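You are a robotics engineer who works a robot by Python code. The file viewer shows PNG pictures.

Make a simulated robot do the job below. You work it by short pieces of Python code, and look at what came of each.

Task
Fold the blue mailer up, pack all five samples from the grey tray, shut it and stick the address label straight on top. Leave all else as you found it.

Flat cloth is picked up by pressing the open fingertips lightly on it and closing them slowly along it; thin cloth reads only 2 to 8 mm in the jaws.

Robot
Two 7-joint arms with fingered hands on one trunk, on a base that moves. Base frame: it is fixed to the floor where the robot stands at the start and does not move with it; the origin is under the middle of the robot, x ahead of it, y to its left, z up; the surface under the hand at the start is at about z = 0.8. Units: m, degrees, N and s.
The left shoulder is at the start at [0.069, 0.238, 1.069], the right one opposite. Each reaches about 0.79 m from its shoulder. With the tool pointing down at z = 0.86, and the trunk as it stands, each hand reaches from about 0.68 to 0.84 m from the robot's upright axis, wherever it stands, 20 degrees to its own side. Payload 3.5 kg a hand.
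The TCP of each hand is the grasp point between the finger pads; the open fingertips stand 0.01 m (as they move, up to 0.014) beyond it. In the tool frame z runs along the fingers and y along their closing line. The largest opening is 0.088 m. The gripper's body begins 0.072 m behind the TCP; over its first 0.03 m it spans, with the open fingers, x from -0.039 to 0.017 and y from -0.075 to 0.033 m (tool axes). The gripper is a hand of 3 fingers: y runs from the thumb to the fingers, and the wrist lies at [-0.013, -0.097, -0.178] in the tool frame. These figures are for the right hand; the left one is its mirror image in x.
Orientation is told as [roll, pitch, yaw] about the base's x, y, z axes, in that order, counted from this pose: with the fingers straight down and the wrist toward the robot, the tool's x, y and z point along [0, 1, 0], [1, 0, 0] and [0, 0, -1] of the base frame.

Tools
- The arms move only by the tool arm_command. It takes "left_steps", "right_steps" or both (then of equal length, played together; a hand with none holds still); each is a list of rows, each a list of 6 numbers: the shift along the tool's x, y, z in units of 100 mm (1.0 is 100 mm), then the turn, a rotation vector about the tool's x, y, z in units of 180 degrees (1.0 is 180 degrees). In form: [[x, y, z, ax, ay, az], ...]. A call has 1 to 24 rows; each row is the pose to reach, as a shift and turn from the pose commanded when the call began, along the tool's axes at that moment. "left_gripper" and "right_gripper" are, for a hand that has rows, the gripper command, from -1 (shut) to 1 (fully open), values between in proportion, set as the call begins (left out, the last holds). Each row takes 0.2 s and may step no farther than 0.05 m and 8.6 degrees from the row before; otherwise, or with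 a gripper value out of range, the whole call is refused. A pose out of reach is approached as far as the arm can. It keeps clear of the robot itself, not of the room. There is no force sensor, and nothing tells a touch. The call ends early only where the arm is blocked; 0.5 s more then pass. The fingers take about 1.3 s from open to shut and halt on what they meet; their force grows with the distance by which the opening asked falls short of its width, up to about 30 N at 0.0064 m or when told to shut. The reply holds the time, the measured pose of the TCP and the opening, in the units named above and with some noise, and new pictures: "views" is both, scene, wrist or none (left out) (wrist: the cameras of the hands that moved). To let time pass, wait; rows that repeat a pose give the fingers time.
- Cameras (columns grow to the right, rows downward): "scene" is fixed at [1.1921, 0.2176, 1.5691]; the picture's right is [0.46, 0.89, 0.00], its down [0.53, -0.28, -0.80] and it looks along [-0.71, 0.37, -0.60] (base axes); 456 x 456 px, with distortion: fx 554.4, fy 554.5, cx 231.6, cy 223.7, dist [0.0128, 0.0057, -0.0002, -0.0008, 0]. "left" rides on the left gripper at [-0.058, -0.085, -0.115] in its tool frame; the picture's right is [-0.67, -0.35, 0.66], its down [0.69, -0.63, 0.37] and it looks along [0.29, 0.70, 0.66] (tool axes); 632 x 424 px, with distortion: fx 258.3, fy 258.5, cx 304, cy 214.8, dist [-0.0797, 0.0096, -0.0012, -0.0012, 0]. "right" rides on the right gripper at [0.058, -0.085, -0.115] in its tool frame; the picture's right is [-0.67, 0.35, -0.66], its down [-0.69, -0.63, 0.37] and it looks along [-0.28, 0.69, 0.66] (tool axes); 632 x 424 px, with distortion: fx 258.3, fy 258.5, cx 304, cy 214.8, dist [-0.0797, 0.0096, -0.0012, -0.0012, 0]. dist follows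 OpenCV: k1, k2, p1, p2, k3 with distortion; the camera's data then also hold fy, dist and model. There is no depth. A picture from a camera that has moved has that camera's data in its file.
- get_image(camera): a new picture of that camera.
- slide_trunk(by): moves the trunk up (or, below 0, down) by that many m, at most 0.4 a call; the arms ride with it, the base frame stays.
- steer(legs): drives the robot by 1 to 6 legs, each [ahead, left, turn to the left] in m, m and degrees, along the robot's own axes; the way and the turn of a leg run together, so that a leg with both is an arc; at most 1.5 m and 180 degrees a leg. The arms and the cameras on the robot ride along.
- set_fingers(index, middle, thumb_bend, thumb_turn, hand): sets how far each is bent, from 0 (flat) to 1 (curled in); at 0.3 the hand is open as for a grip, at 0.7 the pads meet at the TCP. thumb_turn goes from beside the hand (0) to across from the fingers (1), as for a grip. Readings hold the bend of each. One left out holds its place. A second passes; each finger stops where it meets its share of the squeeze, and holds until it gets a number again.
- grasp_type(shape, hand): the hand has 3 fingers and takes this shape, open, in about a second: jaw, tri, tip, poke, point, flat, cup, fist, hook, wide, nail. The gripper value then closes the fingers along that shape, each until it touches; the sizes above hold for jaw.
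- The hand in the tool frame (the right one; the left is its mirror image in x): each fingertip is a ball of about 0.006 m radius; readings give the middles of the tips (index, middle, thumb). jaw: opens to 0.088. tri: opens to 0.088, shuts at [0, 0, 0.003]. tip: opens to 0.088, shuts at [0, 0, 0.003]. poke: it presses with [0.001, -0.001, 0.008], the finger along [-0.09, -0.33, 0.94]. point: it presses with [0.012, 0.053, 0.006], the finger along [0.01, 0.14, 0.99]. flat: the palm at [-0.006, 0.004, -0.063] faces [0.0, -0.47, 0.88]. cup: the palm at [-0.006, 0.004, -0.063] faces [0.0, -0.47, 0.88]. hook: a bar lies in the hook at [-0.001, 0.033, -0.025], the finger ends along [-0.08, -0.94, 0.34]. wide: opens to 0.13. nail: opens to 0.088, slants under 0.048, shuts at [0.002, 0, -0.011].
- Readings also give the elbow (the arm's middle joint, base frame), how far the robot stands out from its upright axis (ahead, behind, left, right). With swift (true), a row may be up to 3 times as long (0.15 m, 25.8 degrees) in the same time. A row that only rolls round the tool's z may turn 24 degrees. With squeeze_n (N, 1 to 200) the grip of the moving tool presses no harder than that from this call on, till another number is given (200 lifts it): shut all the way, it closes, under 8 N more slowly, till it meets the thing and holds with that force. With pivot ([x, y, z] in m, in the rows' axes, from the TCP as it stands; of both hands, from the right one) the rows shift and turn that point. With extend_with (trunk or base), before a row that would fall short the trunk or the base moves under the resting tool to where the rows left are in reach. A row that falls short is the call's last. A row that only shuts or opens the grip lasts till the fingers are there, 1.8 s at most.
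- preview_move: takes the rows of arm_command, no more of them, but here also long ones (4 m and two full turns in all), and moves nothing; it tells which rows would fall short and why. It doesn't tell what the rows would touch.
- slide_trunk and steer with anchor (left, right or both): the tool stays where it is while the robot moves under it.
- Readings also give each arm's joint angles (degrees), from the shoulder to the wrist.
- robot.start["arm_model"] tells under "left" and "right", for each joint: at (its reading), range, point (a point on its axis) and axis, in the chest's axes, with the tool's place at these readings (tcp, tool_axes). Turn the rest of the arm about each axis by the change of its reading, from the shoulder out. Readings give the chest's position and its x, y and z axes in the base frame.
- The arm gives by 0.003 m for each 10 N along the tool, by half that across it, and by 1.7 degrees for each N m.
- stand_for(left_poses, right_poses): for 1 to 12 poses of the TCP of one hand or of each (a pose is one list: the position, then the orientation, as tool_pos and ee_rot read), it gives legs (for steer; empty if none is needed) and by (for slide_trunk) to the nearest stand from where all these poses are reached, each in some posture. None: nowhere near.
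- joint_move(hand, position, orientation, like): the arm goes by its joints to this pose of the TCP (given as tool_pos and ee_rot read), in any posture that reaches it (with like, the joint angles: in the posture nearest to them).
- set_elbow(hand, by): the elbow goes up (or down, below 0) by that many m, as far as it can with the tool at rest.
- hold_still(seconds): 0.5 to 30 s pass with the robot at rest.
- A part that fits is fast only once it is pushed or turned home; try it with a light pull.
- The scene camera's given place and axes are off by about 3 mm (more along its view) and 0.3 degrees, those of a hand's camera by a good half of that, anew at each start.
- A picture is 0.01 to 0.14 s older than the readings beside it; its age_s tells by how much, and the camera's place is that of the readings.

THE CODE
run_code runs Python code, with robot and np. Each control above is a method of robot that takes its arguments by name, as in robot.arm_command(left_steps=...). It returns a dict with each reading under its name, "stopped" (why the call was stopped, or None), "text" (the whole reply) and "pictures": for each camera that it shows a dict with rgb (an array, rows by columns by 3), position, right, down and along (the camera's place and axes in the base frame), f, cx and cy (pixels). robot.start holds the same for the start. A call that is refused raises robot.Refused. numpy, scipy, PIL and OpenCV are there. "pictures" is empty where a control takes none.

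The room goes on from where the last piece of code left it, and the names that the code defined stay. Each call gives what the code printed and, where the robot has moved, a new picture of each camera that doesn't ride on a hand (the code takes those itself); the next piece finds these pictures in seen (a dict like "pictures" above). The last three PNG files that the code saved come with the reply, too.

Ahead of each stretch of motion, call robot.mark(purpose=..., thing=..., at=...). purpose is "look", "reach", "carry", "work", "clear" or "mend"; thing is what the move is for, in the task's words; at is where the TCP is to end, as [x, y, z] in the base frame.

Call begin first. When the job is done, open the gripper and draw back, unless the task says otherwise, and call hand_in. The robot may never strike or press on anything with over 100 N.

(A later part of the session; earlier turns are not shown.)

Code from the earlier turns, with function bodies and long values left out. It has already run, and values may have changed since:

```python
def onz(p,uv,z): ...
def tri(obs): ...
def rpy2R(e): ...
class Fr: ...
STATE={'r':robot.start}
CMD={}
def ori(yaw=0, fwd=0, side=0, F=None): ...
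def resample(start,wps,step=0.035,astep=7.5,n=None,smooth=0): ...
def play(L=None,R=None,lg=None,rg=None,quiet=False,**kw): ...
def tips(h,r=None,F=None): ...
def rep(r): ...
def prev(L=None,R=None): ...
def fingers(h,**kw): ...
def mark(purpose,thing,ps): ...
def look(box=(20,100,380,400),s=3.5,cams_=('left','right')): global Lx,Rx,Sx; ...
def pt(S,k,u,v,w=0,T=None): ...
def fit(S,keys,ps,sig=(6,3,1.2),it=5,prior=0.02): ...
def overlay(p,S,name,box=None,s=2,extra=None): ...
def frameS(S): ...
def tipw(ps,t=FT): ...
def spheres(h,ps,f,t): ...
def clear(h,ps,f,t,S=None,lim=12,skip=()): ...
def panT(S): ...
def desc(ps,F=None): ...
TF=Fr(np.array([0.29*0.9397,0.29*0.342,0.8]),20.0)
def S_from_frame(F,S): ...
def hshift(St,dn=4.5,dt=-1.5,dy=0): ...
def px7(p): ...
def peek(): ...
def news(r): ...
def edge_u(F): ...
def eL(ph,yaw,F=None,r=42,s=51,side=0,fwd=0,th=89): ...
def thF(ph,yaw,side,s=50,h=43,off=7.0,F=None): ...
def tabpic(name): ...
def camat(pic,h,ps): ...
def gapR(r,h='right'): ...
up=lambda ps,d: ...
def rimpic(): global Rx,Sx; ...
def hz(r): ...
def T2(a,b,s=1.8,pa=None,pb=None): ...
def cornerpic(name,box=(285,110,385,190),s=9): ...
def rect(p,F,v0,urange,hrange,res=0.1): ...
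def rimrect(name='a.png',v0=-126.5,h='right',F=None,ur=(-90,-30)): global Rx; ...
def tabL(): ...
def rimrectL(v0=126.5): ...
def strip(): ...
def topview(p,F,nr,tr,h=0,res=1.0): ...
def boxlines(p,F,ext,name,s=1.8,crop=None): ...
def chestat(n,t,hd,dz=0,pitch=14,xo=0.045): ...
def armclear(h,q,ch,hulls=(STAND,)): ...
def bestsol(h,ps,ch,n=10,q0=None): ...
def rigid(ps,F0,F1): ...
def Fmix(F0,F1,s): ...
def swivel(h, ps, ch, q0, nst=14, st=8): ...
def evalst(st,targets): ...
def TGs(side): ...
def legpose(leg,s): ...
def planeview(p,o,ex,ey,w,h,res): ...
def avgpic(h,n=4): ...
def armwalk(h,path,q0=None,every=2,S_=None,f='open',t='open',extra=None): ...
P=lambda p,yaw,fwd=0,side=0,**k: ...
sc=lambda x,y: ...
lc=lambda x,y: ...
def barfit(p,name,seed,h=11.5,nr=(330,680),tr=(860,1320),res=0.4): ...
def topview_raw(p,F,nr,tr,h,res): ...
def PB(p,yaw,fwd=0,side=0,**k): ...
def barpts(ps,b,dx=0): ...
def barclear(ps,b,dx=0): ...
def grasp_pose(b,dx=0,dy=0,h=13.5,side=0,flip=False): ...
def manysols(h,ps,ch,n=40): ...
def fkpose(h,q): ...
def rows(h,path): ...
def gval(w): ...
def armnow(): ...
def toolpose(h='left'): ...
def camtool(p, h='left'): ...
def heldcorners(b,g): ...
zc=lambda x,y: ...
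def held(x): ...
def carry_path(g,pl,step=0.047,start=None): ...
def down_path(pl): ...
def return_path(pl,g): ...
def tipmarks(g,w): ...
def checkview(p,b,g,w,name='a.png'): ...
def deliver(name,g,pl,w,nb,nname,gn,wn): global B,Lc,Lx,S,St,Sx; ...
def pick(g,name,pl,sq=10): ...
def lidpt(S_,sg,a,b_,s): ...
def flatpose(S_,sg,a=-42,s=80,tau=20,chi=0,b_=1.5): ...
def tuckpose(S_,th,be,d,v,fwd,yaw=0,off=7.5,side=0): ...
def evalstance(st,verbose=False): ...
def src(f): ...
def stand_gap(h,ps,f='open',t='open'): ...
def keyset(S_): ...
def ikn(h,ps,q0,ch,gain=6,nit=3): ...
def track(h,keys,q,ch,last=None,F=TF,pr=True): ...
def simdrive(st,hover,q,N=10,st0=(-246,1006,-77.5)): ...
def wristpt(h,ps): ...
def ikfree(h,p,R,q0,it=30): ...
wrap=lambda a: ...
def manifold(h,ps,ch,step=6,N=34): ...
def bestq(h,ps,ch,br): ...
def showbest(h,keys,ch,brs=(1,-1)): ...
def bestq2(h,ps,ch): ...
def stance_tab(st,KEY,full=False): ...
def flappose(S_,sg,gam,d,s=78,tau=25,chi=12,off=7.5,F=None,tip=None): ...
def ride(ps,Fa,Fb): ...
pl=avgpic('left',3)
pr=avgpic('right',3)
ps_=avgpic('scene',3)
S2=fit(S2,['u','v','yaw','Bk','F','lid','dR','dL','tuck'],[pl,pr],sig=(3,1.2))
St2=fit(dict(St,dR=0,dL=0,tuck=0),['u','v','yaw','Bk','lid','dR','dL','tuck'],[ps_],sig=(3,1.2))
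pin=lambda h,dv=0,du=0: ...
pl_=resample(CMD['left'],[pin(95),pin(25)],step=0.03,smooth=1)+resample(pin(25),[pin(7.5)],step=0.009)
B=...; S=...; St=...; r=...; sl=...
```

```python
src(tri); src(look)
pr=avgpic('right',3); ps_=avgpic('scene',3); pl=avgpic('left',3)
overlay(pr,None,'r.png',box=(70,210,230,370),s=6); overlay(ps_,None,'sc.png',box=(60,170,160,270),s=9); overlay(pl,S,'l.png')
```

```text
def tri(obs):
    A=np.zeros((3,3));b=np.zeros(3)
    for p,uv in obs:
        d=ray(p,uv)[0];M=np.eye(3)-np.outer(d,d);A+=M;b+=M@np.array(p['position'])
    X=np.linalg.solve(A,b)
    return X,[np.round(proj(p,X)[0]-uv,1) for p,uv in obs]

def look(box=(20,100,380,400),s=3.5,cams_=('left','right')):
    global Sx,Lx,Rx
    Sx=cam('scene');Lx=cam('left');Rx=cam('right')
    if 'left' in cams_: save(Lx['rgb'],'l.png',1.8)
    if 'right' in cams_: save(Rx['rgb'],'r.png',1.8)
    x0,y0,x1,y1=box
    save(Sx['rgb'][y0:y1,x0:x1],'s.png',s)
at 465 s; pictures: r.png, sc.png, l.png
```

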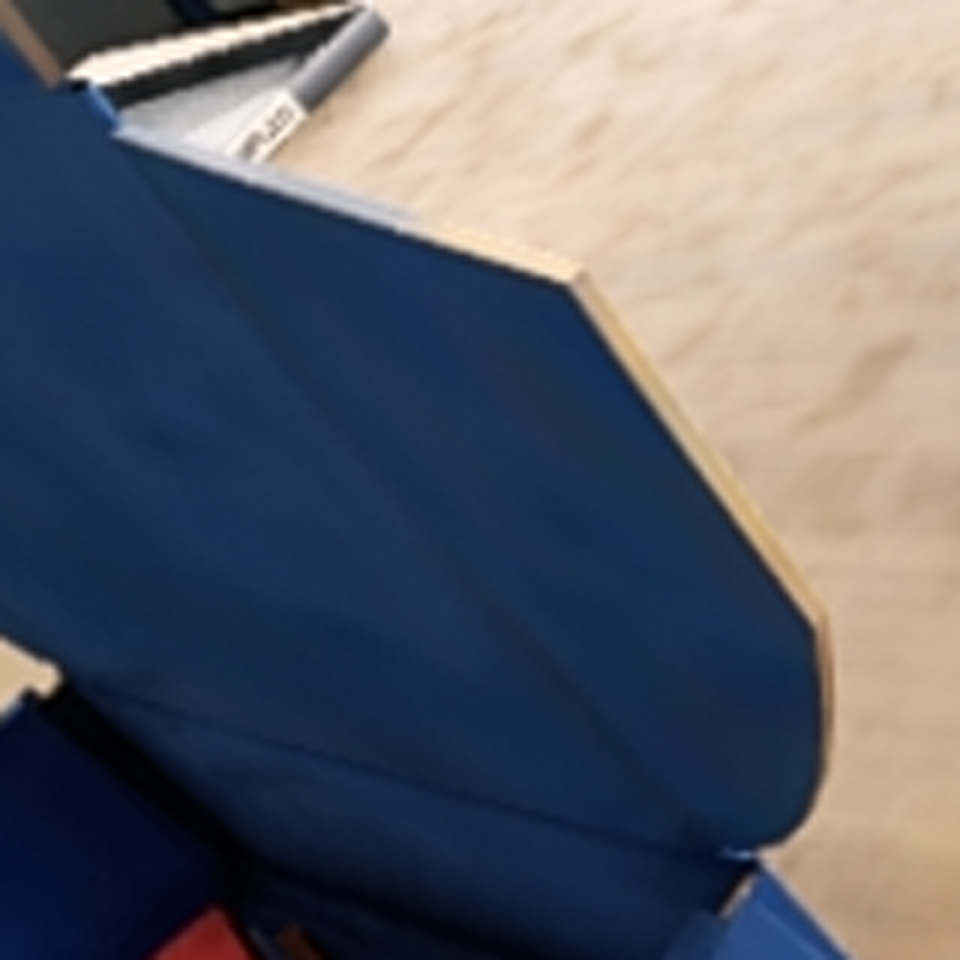

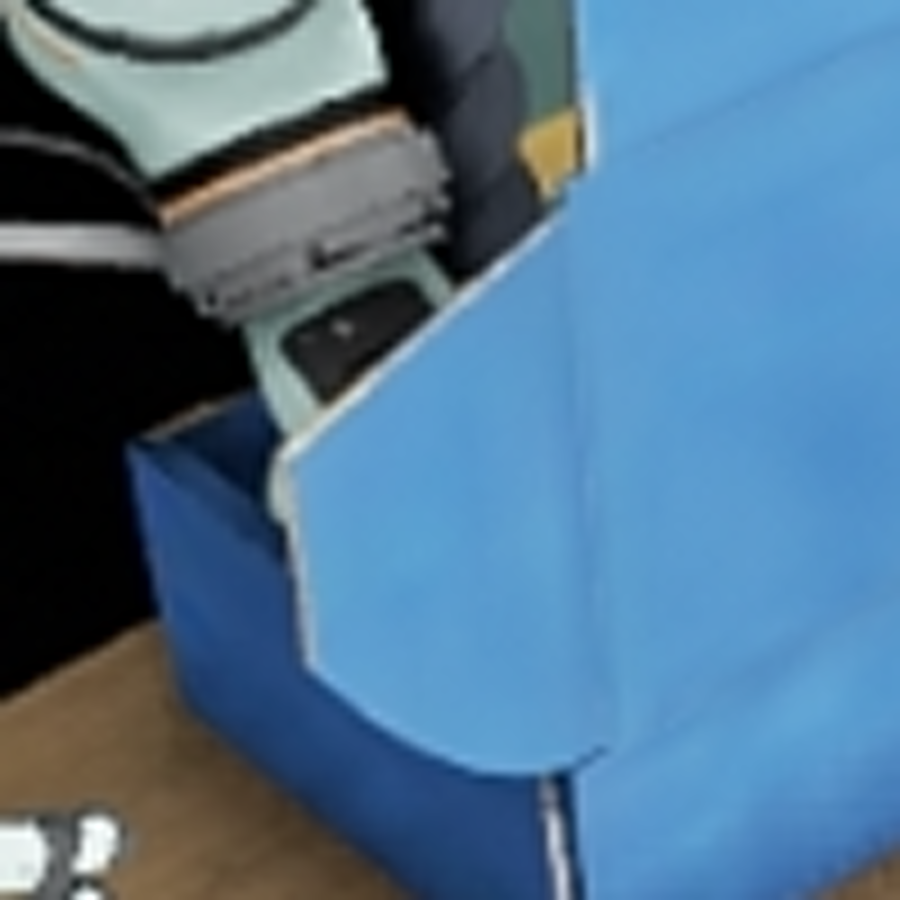

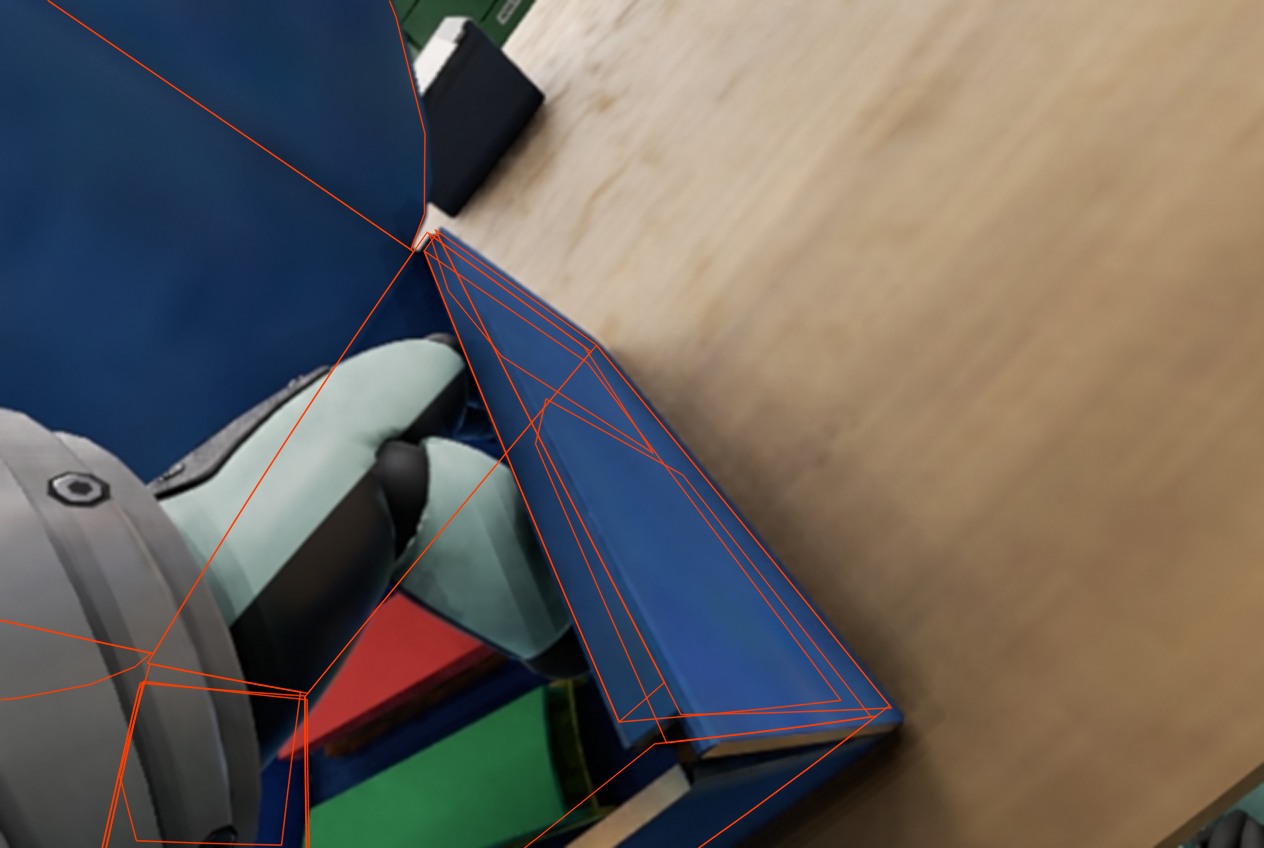

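```python
def px(x,y,box,s): return np.array([box[0]+(x+.5)/s-.5,box[1]+(y+.5)/s-.5])
for (a,b,m) in [((577,280),(292,457),pt(S,'dR',280,-182)),((820,622),(309,664),pt(S,'dR',222,-182)),((120,132),(560,208),pt(S,'dR',304,-113.5))]:
    X,e=tri([(pr,px(*a,(70,210),6)),(ps_,px(*b,(60,170),9))]); print((B.l(X)*1000).round(1),e,'model',(B.l(m)*1000).round(1))
print((B.l(onz(pl,[[903/2,718/2]],0.8005))*1000).round(1),(B.l(onz(pl,[[625/2,748/2],[700/2,755/2],[438/2,228/2]],0.8795))*1000).round(1))
print((B.l(onz(pr,[[464/2,783/2]],0.8005))*1000).round(1))
```

```text
[  98.2 -180.9  199.4] [array([-2.3, -0.7]), array([-0.1,  0.8])] model [ 101.7 -182.   201.2]
[  91.5 -182.6  145.7] [array([-2.2, -0.6]), array([-0.3,  0.9])] model [  95.1 -182.   143.6]
[  99.1 -115.2  224.8] [array([-2.9, -0.9]), array([0.1, 1.1])] model [ 104.4 -113.5  225.1]
[[ -82.3 -125.4    0.5]] [[ -79.  -118.2   79.5]
 [ -83.8 -125.4   79.5]
 [  73.1 -126.9   79.5]]
[[  77.5 -126.7    0.5]]
at 465 s; pictures: none, as the robot has not moved
```

```python
St=dict(St,dR=0,dL=0,tuck=0); S=hshift(dict(St,Bk=84),0,-0.7); B=frameS(S)
def handgap(pL,pR,fl='open',fr='open'):
    nl,Pl,rl=spheres('left',pL,fl,fl); nr,Pr,rr=spheres('right',pR,fr,fr)
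    D=np.linalg.norm(Pl[:,None]-Pr[None],axis=2)-rl[:,None]-rr[None]; i,j=np.unravel_index(np.argmin(D),D.shape); return nl[i],nr[j],round(D[i,j]*1000)
def arcpose(sg,g,S_=None,d0=61,tip=None):
    f=np.clip(g/140,0,1); return flappose(S_ or S,sg,g,d0-7.5*np.radians(max(g,0)),s=78,tau=25-5*f,chi=5-11*f,tip=tip)
TR=np.array(STATE['r']['right_fingertips'][2]); print(TR)
a0=arcpose(-1,-7,tip=TR); aw=(a0[0]+B.R@np.array([0.003,-0.030,0.006]),a0[1])
app=resample(CMD['right'],[aw,a0],step=0.022,smooth=1)
arc1=[arcpose(-1,g,tip=TR) for g in (0,7,15,24,34,44,54)]
arc2=[arcpose(-1,g,tip=TR) for g in (64,75,86,97,108,119,130,140)]
print([tipw(p_,TR).round().tolist() for p_ in app+arc1+arc2])
print(handgap(CMD['left'],arc2[-1]),handgap(CMD['left'],arc2[3]),clear('right',arc2[-1],'shut','shut',dict(S,dR=140)))
prev(R=app+arc1+arc2); armwalk('right',app+arc1+arc2,every=4)
```

```text
[-0.0001 -0.0308  0.0022]
[[96.0, -238.0, 170.0], [103.0, -223.0, 166.0], [109.0, -207.0, 162.0], [111.0, -190.0, 158.0], [110.0, -173.0, 154.0], [103.0, -175.0, 155.0], [95.0, -174.0, 156.0], [87.0, -172.0, 156.0], [79.0, -169.0, 157.0], [70.0, -165.0, 158.0], [62.0, -158.0, 159.0], [56.0, -151.0, 160.0], [51.0, -143.0, 160.0], [48.0, -134.0, 161.0], [46.0, -124.0, 161.0], [47.0, -115.0, 161.0], [49.0, -106.0, 161.0], [52.0, -98.0, 160.0], [57.0, -91.0, 160.0], [62.0, -86.0, 159.0]]
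('flange', 'thtip', 63) ('flange', 'thtip', 57) lid:mid 2,midtip -3,idx 4,idxtip -5,th 4,thtip 2 | dR:th -7,thtip 5
every row is in reach
right fingertips at the last pose, as now bent (base frame): [[0.395, 0.459, 0.963], [0.397, 0.454, 0.95], [0.34, 0.432, 0.958]]
0 [235, 130, 172] [41, 51, -38, 67, 140, -40, 9]  arm 693 elb [-161, -49, 289] 
4 [252, 194, 155] [44, 45, -44, 67, 133, -30, 11]  arm 626 elb [-139, -22, 280] 
8 [221, 200, 158] [41, 49, -45, 76, 133, -28, 13]  arm 626 elb [-160, -41, 280] 
12 [195, 229, 161] [39, 50, -46, 83, 131, -25, 13]  arm 604 elb [-168, -45, 277] 
16 [194, 268, 161] [41, 46, -48, 81, 131, -26, 13]  arm 569 elb [-154, -27, 269] 
19 [208, 289, 160] [43, 40, -46, 74, 134, -32, 11]  arm 549 elb [-136, -2, 261]
at 465 s; pictures: scene
```

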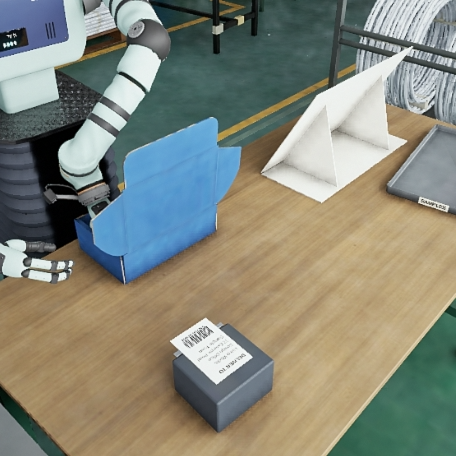

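```python
mark('work','blue mailer right dust flap',arc2[-1])
r=play(R=app+arc1,squeeze_n=22)
pr=avgpic('right',2); p=avgpic('scene',2)
Sx_=fit(dict(St,dR=50),['u','v','yaw','Bk','lid','dR'],[p],sig=(3,1.2))
overlay(p,Sx_,'sc.png',box=(0,80,300,330),s=3); overlay(pr,dict(S,dR=54),'r.png')
```

```text
t 468.3 stopped None base [-0.1902, 0.3616, 15.8] chest [-0.1998, 0.3585, 1.2276]
  left tcp [ -5.  -98.7  12.6] err [ 0.3 -2.1  9.1] 0.4 w 0.0472 bend [0.49, 0.5, 0.48, 1.0] q [87, 3, -113, 72, -152, 67, -84] elb [-130.  143.  372.]
      tips [[23.5, -106.5, 9.6], [23.2, -92.4, 9.9], [-35.9, -96.1, 9.7]]
  right tcp [  85.6 -154.6  161. ] err [-1.4 -1.   0.3] 0.4 w 0.0493 bend [0.48, 0.48, 0.46, 1.0] q [38, 51, -45, 84, 131, -25, 13] elb [-268. -437.  278.]
      tips [[115.4, -149.8, 165.1], [115.5, -155.3, 151.2], [56.1, -151.2, 159.0]]
{'u': -43.3, 'v': -15.5, 'yaw': -26.0, 'F': 89.0, 'h': 0.0, 'rx': 0.0, 'ry': 0.0, 'Bk': 91.7, 'eFL': 90.0, 'eFR': 90.0, 'eBL': 90.0, 'lid': 6.8, 'eBR': 90.9, 'sR': 90.0, 'rollR': 180.0, 'sL': 90.0, 'rollL': 180.0, 'dR': 20.1, 'dL': 0.0, 'tuck': 0.0} 6
at 468 s; pictures: scene, sc.png, r.png
```

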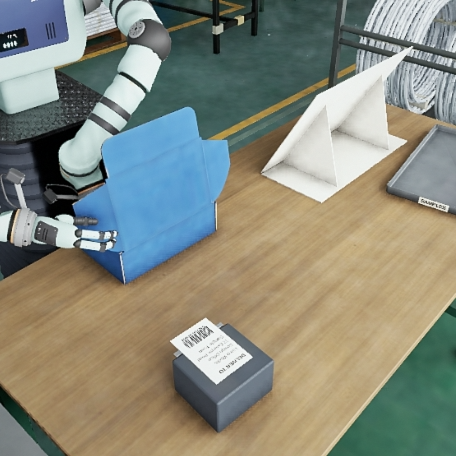

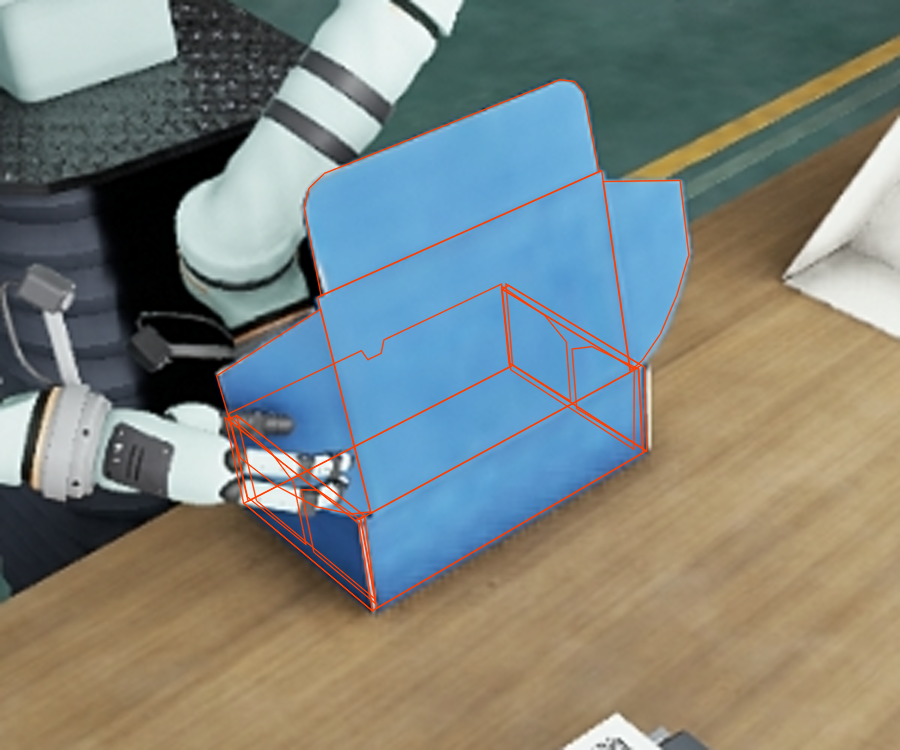

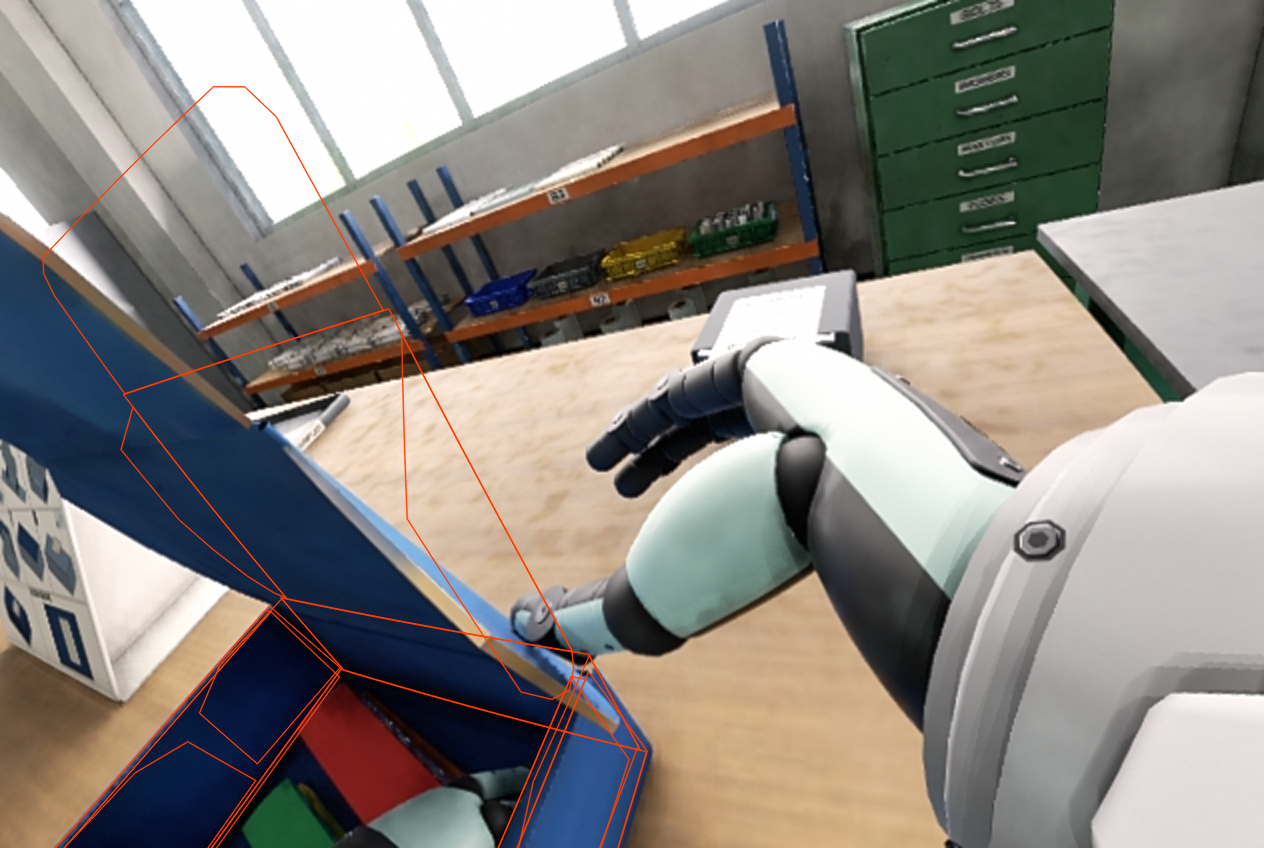

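```python
def lidloc(S_,X,sg):
    R_,t_=panT(S_)['lid']; l=R_.T@(np.array(X)-t_)*1000; return np.array([sg*l[1]-113.5,l[2],l[0]-156])   # a,b,s
def tipsw(h):
    r=STATE['r']; return np.array(r[h+'_tool_pos'])+np.array(r[h+'_fingertips'])@rpy2R(r[h+'_ee_rot']).T
Sf=hshift(Sx_,0,-0.7)
a,b,s_=lidloc(Sf,tipsw('right')[2],-1); g=np.radians(Sf['dR']); print(a,b,s_,'d',a*np.cos(g)+b*np.sin(g),'off',a*np.sin(g)-b*np.cos(g))
overlay(pr,Sf,'r.png')
```

```text
37.35096919598553 6.116595845476295 82.36537981578178 d 37.17739167125831 off 7.095716534516471
at 468 s; pictures: r.png
```

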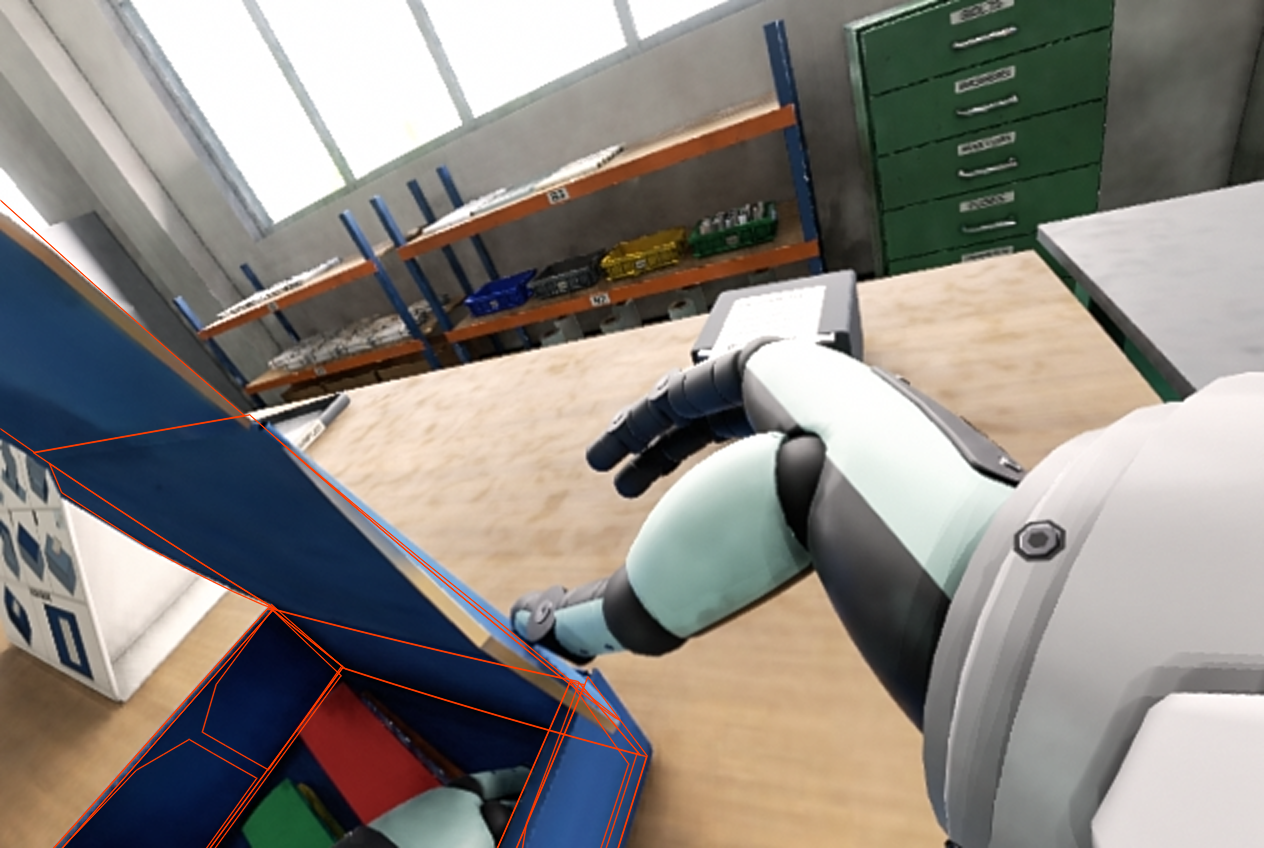

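```python
def Sblend(Sa,Sb,f): return {k:(1-f)*Sa.get(k,0)+f*Sb.get(k,0) for k in set(Sa)|set(Sb)}
Sb=dict(Sf,Bk=85.5,lid=3)
def arc(sg,g,Sf_,Sb_,tip,d0=60,g0=22,s=76,g1=75,g2=130):
    S_=Sblend(Sf_,Sb_,np.clip((g-g1)/(g2-g1),0,1)); f=np.clip(g/140,0,1)
    return flappose(S_,sg,g,d0-7.5*np.radians(max(g-g0,0)),s=s,tau=25-5*f,chi=1.5-7.5*f,tip=tip)
TR=np.array([0,-0.0315,0.0022])
out=[flappose(Sf,-1,20,48,s=79,tau=23.5,chi=0.7,off=8.5,tip=TR),flappose(Sf,-1,21,59,s=76,tau=24,chi=0.5,off=8.5,tip=TR)]
a1=[arc(-1,g,Sf,Sb,TR) for g in (28,37,46,56,66,76,86)]
a2=[arc(-1,g,Sf,Sb,TR) for g in (97,108,119,130,140)]
print([tipw(p_,TR).round().tolist() for p_ in out+a1+a2]); print([handgap(CMD['left'],p_) for p_ in (a1[-1],a2[0],a2[1],a2[-1])])
r=play(R=out+a1)
pr=avgpic('right',2); p=avgpic('scene',2)
Sx_=fit(dict(Sx_,dR=80),['u','v','yaw','Bk','lid','dR'],[p],sig=(3,1.2)); Sq=hshift(Sx_,0,-0.7)
print([lidloc(Sq,x,-1).round(1) for x in tipsw('right')])
overlay(p,Sx_,'sc.png',box=(0,80,300,330),s=3); overlay(pr,Sq,'r.png')
```

```text
[[54.0, -162.0, 155.0], [50.0, -172.0, 152.0], [42.0, -169.0, 151.0], [34.0, -164.0, 149.0], [28.0, -158.0, 148.0], [22.0, -151.0, 148.0], [17.0, -142.0, 147.0], [15.0, -133.0, 147.0], [17.0, -124.0, 148.0], [22.0, -115.0, 150.0], [28.0, -106.0, 152.0], [36.0, -97.0, 154.0], [45.0, -90.0, 155.0], [51.0, -84.0, 155.0]]
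[('flange', 'thtip', 33), ('flange', 'thtip', 34), ('flange', 'thtip', 36), ('flange', 'thtip', 52)]
t 470.5 stopped None base [-0.1902, 0.3616, 15.8] chest [-0.2025, 0.3588, 1.2268]
  left tcp [ -5.2 -98.5  12.7] err [ 0.2 -1.9  9.2] 0.4 w 0.0473 bend [0.49, 0.5, 0.48, 1.0] q [87, 3, -113, 72, -152, 67, -84] elb [-130.  143.  372.]
      tips [[23.3, -106.4, 9.6], [23.1, -92.3, 9.9], [-36.1, -95.8, 9.9]]
  right tcp [  46.5 -126.5  149.2] err [-2.1 -1.4  0.1] 0.3 w 0.0501 bend [0.48, 0.48, 0.47, 1.0] q [35, 51, -47, 91, 128, -22, 14] elb [-285. -440.  269.]
      tips [[76.1, -120.1, 153.1], [76.3, -125.4, 139.1], [14.1, -126.2, 148.6]]
{'u': -43.5, 'v': -15.6, 'yaw': -25.5, 'F': 89.0, 'h': 0.0, 'rx': 0.0, 'ry': 0.0, 'Bk': 90.2, 'eFL': 90.0, 'eFR': 90.0, 'eBL': 90.0, 'lid': 4.5, 'eBR': 90.9, 'sR': 90.0, 'rollR': 180.0, 'sL': 90.0, 'rollL': 180.0, 'dR': 85.1, 'dL': 0.0, 'tuck': 0.0} 11
[array([ 6.5, -4.7, 74.5]), array([11.7, -3.8, 60.5]), array([12.9, 57.4, 75. ])]
at 470 s; pictures: scene, sc.png, r.png
```

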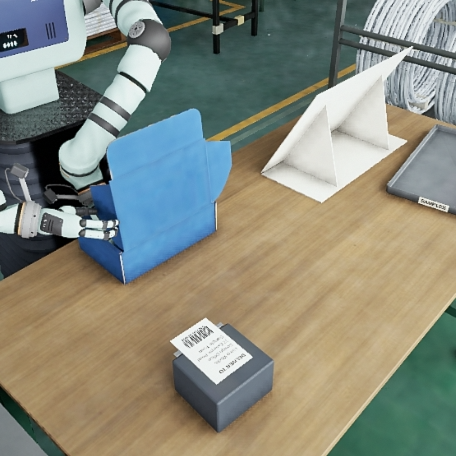

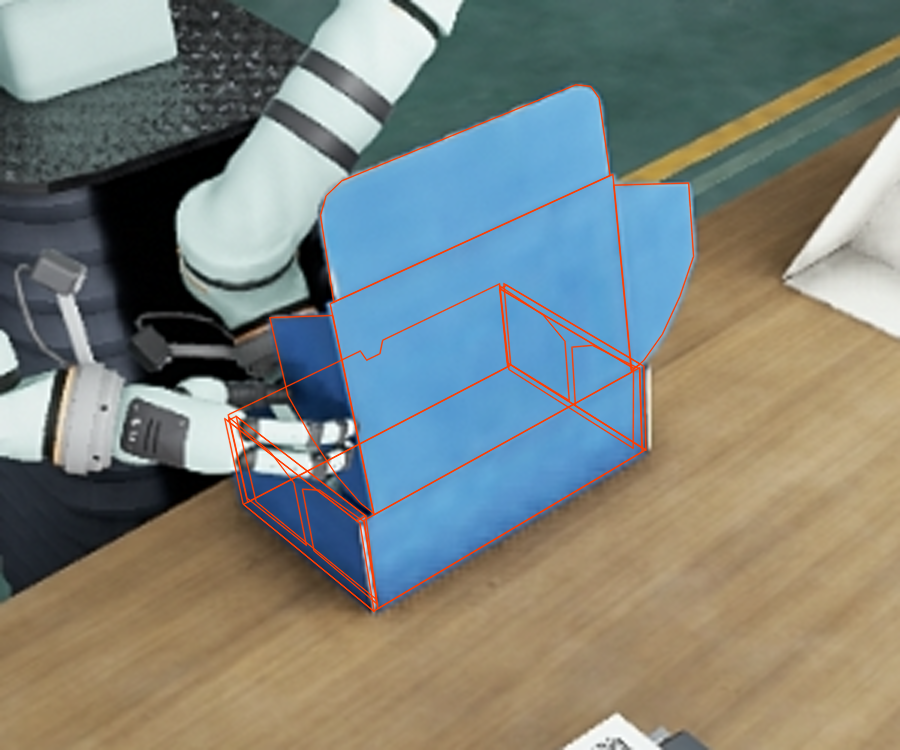

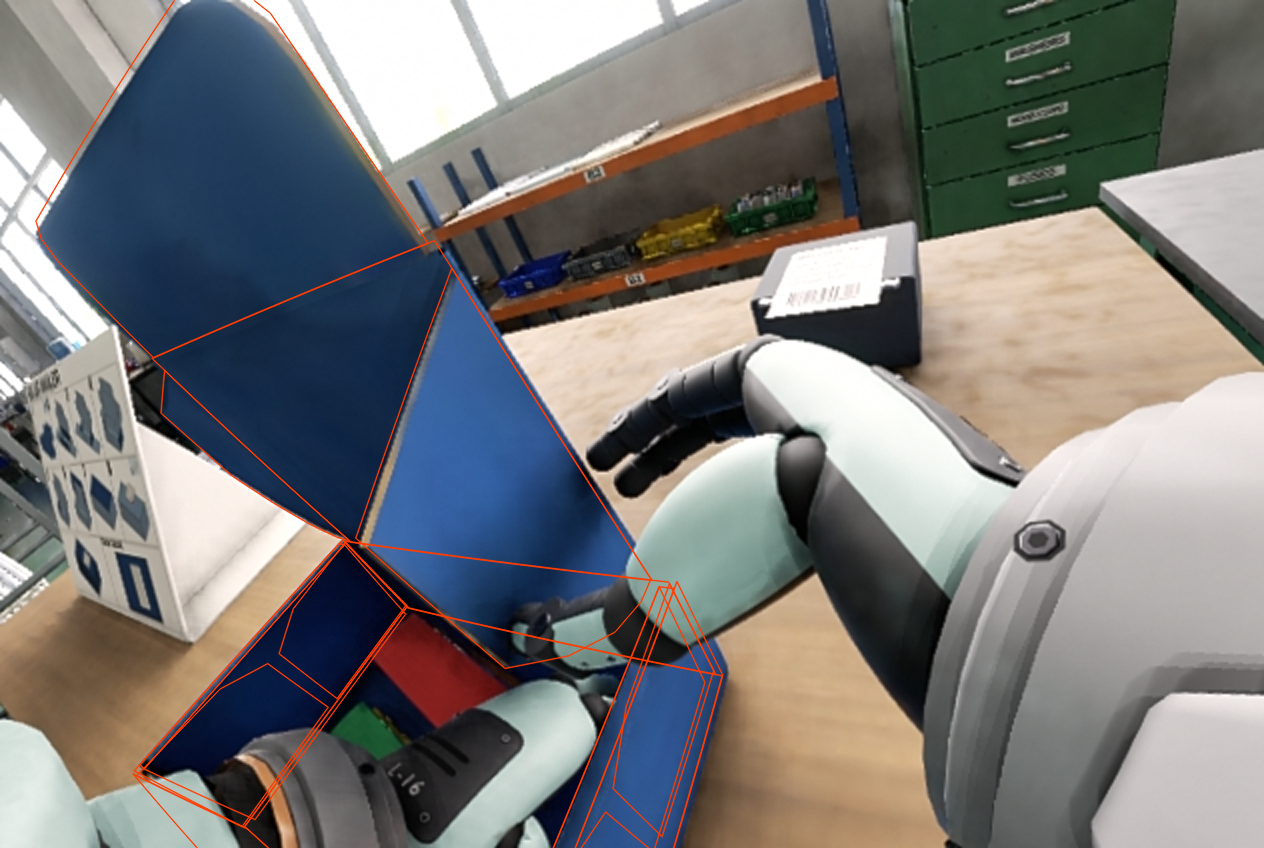

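```python
fingers('right',index=0.40,middle=0.40)
TR=np.array([0,-0.032,0.0022]); Sb=dict(Sq,Bk=85,lid=2)
a2=[arc(-1,g,Sq,Sb,TR,d0=56,g0=86,g1=86,g2=132) for g in (95,105,115,125,134,142)]
print([tipw(p_,TR).round().tolist() for p_ in a2])
r=play(R=a2)
pr=avgpic('right',2); p=avgpic('scene',2)
Sx_=fit(dict(Sx_,dR=135,Bk=85,lid=2),['u','v','yaw','Bk','lid'],[p],sig=(3,1.2)); Sq=hshift(Sx_,0,-0.7)
print([lidloc(Sq,x,-1).round(1) for x in tipsw('right')])
overlay(p,Sx_,'sc.png',box=(0,80,300,330),s=3); overlay(pr,Sq,'r.png')
```

```text
right [0.4, 0.4, 0.45, 1.0] [[0.0049, 0.0384, 0.0026], [-0.0088, 0.039, 0.0032], [-0.0003, -0.0324, 0.0034]] None
[[19.0, -116.0, 151.0], [25.0, -107.0, 153.0], [32.0, -98.0, 155.0], [40.0, -90.0, 156.0], [48.0, -84.0, 156.0], [53.0, -80.0, 156.0]]
t 473.1 stopped None base [-0.1902, 0.3616, 15.8] chest [-0.2025, 0.359, 1.2268]
  left tcp [ -5.3 -98.5  12.7] err [ 0.1 -1.9  9.2] 0.4 w 0.0474 bend [0.49, 0.5, 0.48, 1.0] q [87, 3, -113, 72, -152, 67, -84] elb [-130.  143.  372.]
      tips [[23.2, -106.4, 9.6], [23.0, -92.2, 9.9], [-36.2, -95.8, 9.9]]
  right tcp [ 82.  -79.3 157.5] err [-2.9 -0.6  0.8] 0.3 w 0.0567 bend [0.4, 0.4, 0.45, 0.99] q [41, 41, -46, 79, 130, -29, 13] elb [-246. -393.  258.]
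      tips [[119.7, -71.3, 161.3], [120.8, -75.3, 148.2], [48.6, -79.8, 155.9]]
{'u': -42.8, 'v': -15.7, 'yaw': -25.3, 'F': 89.0, 'h': 0.0, 'rx': 0.0, 'ry': 0.0, 'Bk': 84.7, 'eFL': 90.0, 'eFR': 90.0, 'eBL': 90.0, 'lid': -1.7, 'eBR': 90.9, 'sR': 90.0, 'rollR': 180.0, 'sL': 90.0, 'rollL': 180.0, 'dR': 135.0, 'dL': 0.0, 'tuck': 0.0} 41
[array([-42.1, -23.6,  86.6]), array([-38. , -26.2,  73.7]), array([-33.4,  46.3,  72.7])]
at 473 s; pictures: scene, sc.png, r.png
```

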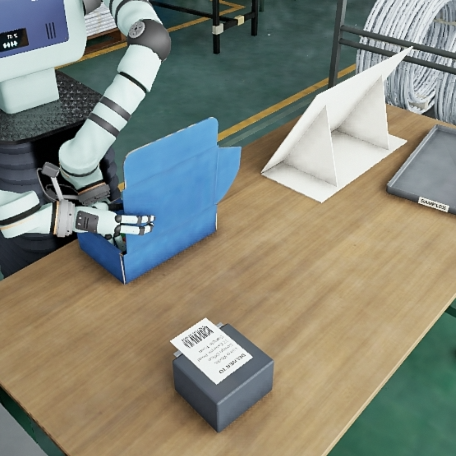

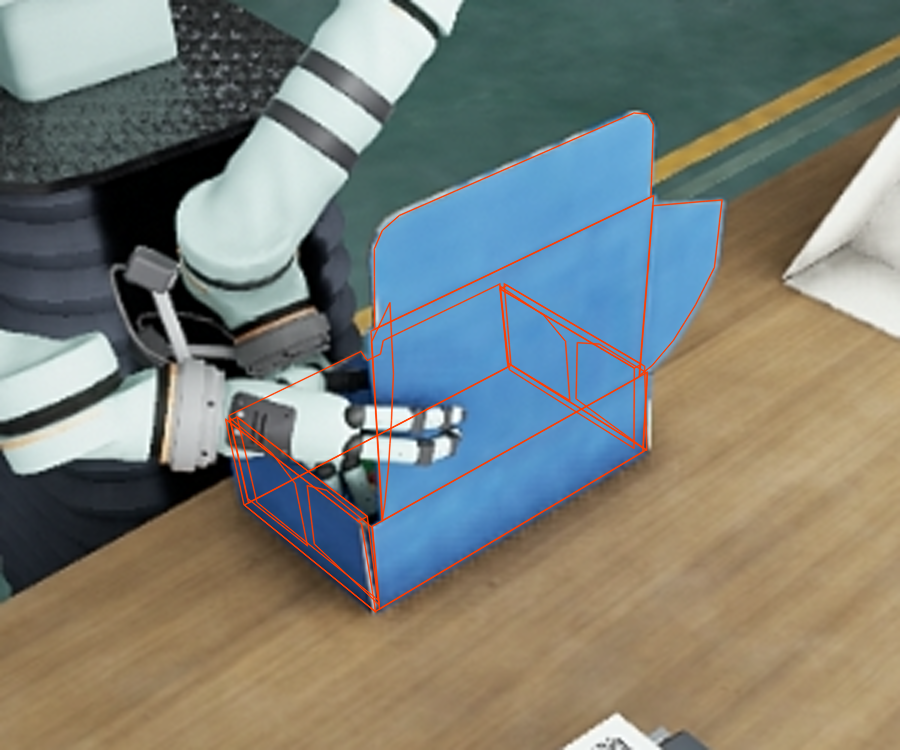

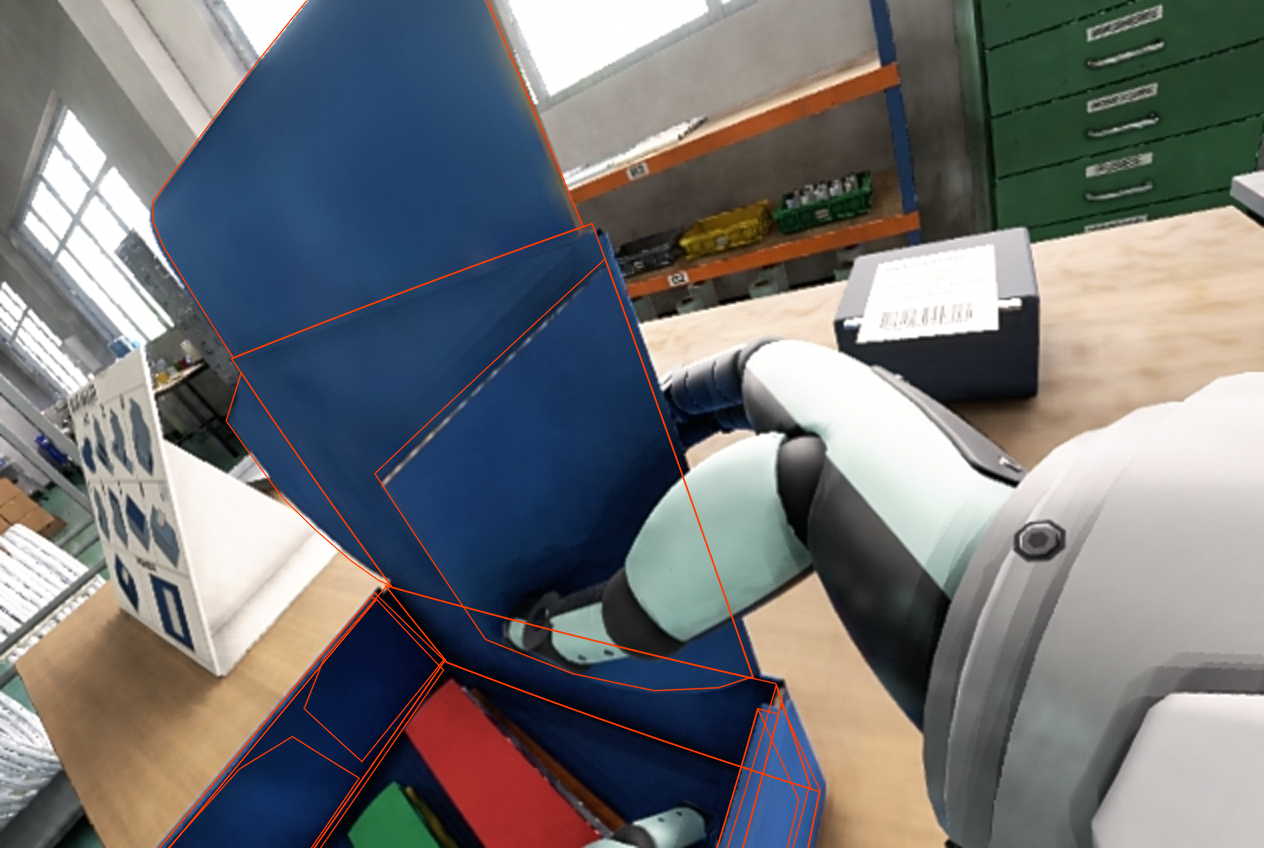

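```python
c0=CMD['right']; R1=ori(2,3,70,B)
c1=(c0[0]+B.R@np.array([0.001,0.005,0]),R1)
print(desc(c0),desc(c1))
r=play(R=resample(c0,[c1],n=5)+[c1]*3,rg=-1,squeeze_n=22)
pr=avgpic('right',2); p=avgpic('scene',2)
Sx_=fit(dict(Sx_,dR=175),['u','v','yaw','Bk','lid'],[p],sig=(3,1.2)); Sq=hshift(Sx_,0,-0.7)
print([lidloc(Sq,x,-1).round(1) for x in tipsw('right')],r['right_fingertips'])
overlay(p,Sx_,'sc.png',box=(0,80,300,330),s=3); overlay(pr,Sq,'r.png')
```

```text
([85.0, -79.0, 157.0], [[-0.03, 0.34, 0.94], [1.0, 0.1, 0.0], [-0.09, 0.94, -0.34]]) ([86.0, -74.0, 157.0], [[-0.06, 0.34, 0.94], [1.0, 0.03, 0.05], [-0.01, 0.94, -0.34]])
t 475.2 stopped None base [-0.1902, 0.3616, 15.8] chest [-0.2008, 0.3603, 1.2275]
  left tcp [ -5.3 -98.5  12.7] err [ 0.1 -1.9  9.2] 0.5 w 0.0474 bend [0.49, 0.5, 0.48, 1.0] q [87, 3, -113, 72, -152, 67, -84] elb [-130.  143.  372.]
      tips [[23.2, -106.4, 9.7], [23.0, -92.2, 9.9], [-36.2, -95.8, 9.9]]
  right tcp [ 84.3 -73.6 156.4] err [-1.5  0.1 -0.3] 0.3 w 0.0226 bend [0.7, 0.69, 0.58, 1.0] q [40, 41, -47, 82, 125, -21, 12] elb [-249. -391.  253.]
      tips [[93.6, -70.4, 161.2], [93.9, -75.0, 148.0], [66.6, -72.5, 154.4]]
{'u': -42.7, 'v': -16.0, 'yaw': -26.0, 'F': 89.0, 'h': 0.0, 'rx': 0.0, 'ry': 0.0, 'Bk': 88.4, 'eFL': 90.0, 'eFR': 90.0, 'eBL': 90.0, 'lid': 2.8, 'eBR': 90.9, 'sR': 90.0, 'rollR': 180.0, 'sL': 90.0, 'rollL': 180.0, 'dR': 175.0, 'dL': 0.0, 'tuck': 0.0} 35
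[array([-44.1, -15. ,  82.4]), array([-39.5, -15. ,  69.2]), array([-41.6,  12.2,  76.2])] [[0.005, 0.0096, 0.0012], [-0.009, 0.009, 0.0014], [-0.0004, -0.0178, 0.002]]
at 476 s; pictures: scene, sc.png, r.png
```

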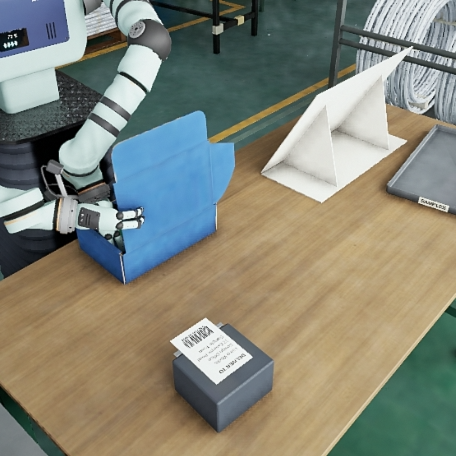

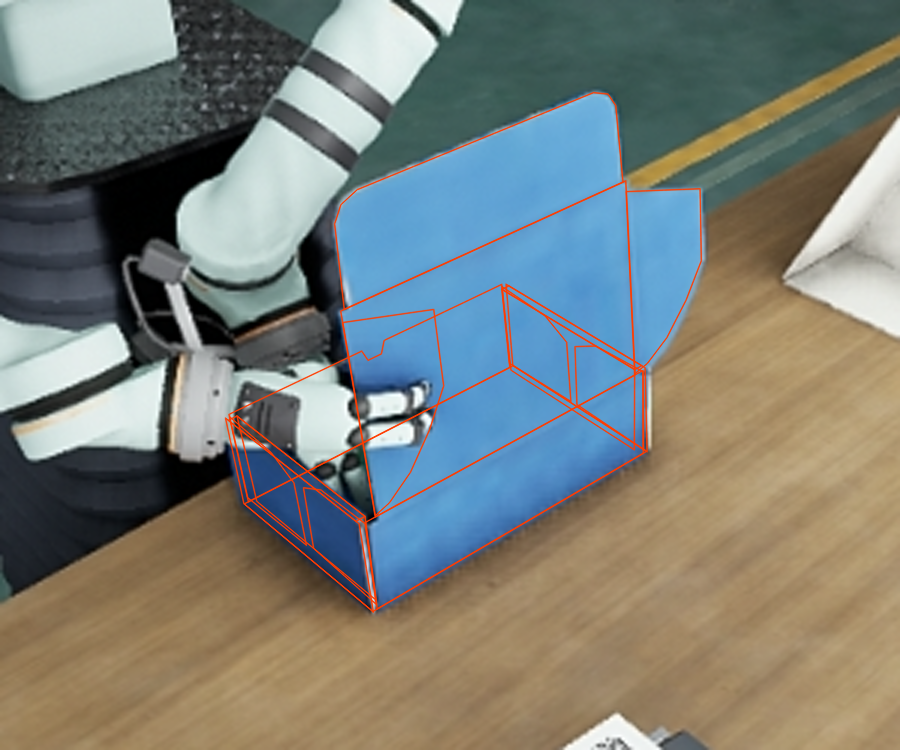

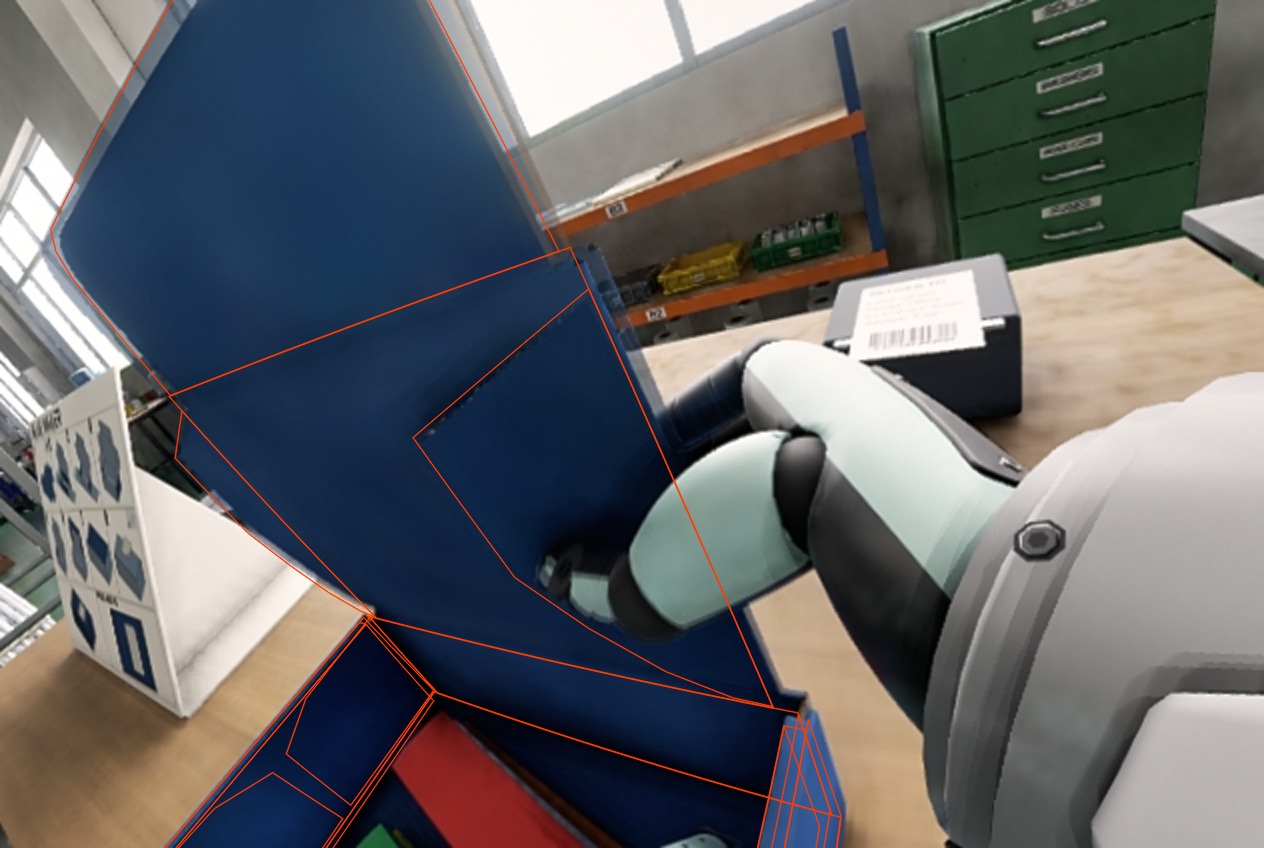

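```python
r=robot.get_image(camera='right'); print([k for k in r if 'right' in k])
if 'right_fingertips' in r: STATE['r']=r; rep(r); print(r['right_fingertips'])
pr=avgpic('right',2); p=avgpic('scene',2)
Sx_=fit(dict(Sx_,dR=175),['u','v','yaw','Bk','lid'],[p],sig=(3,1.2)); Sq=hshift(Sx_,0,-0.7)
print([lidloc(Sq,x,-1).round(1) for x in tipsw('right')])
overlay(pr,Sq,'r.png'); overlay(avgpic('left',2),Sq,'l.png')
```

```text
[]
{'u': -42.7, 'v': -16.0, 'yaw': -26.0, 'F': 89.0, 'h': 0.0, 'rx': 0.0, 'ry': 0.0, 'Bk': 88.4, 'eFL': 90.0, 'eFR': 90.0, 'eBL': 90.0, 'lid': 2.8, 'eBR': 90.9, 'sR': 90.0, 'rollR': 180.0, 'sL': 90.0, 'rollL': 180.0, 'dR': 175.0, 'dL': 0.0, 'tuck': 0.0} 37
[array([-44.1, -15. ,  82.4]), array([-39.5, -15. ,  69.2]), array([-41.6,  12.2,  76.2])]
at 476 s; pictures: r.png, l.png
```

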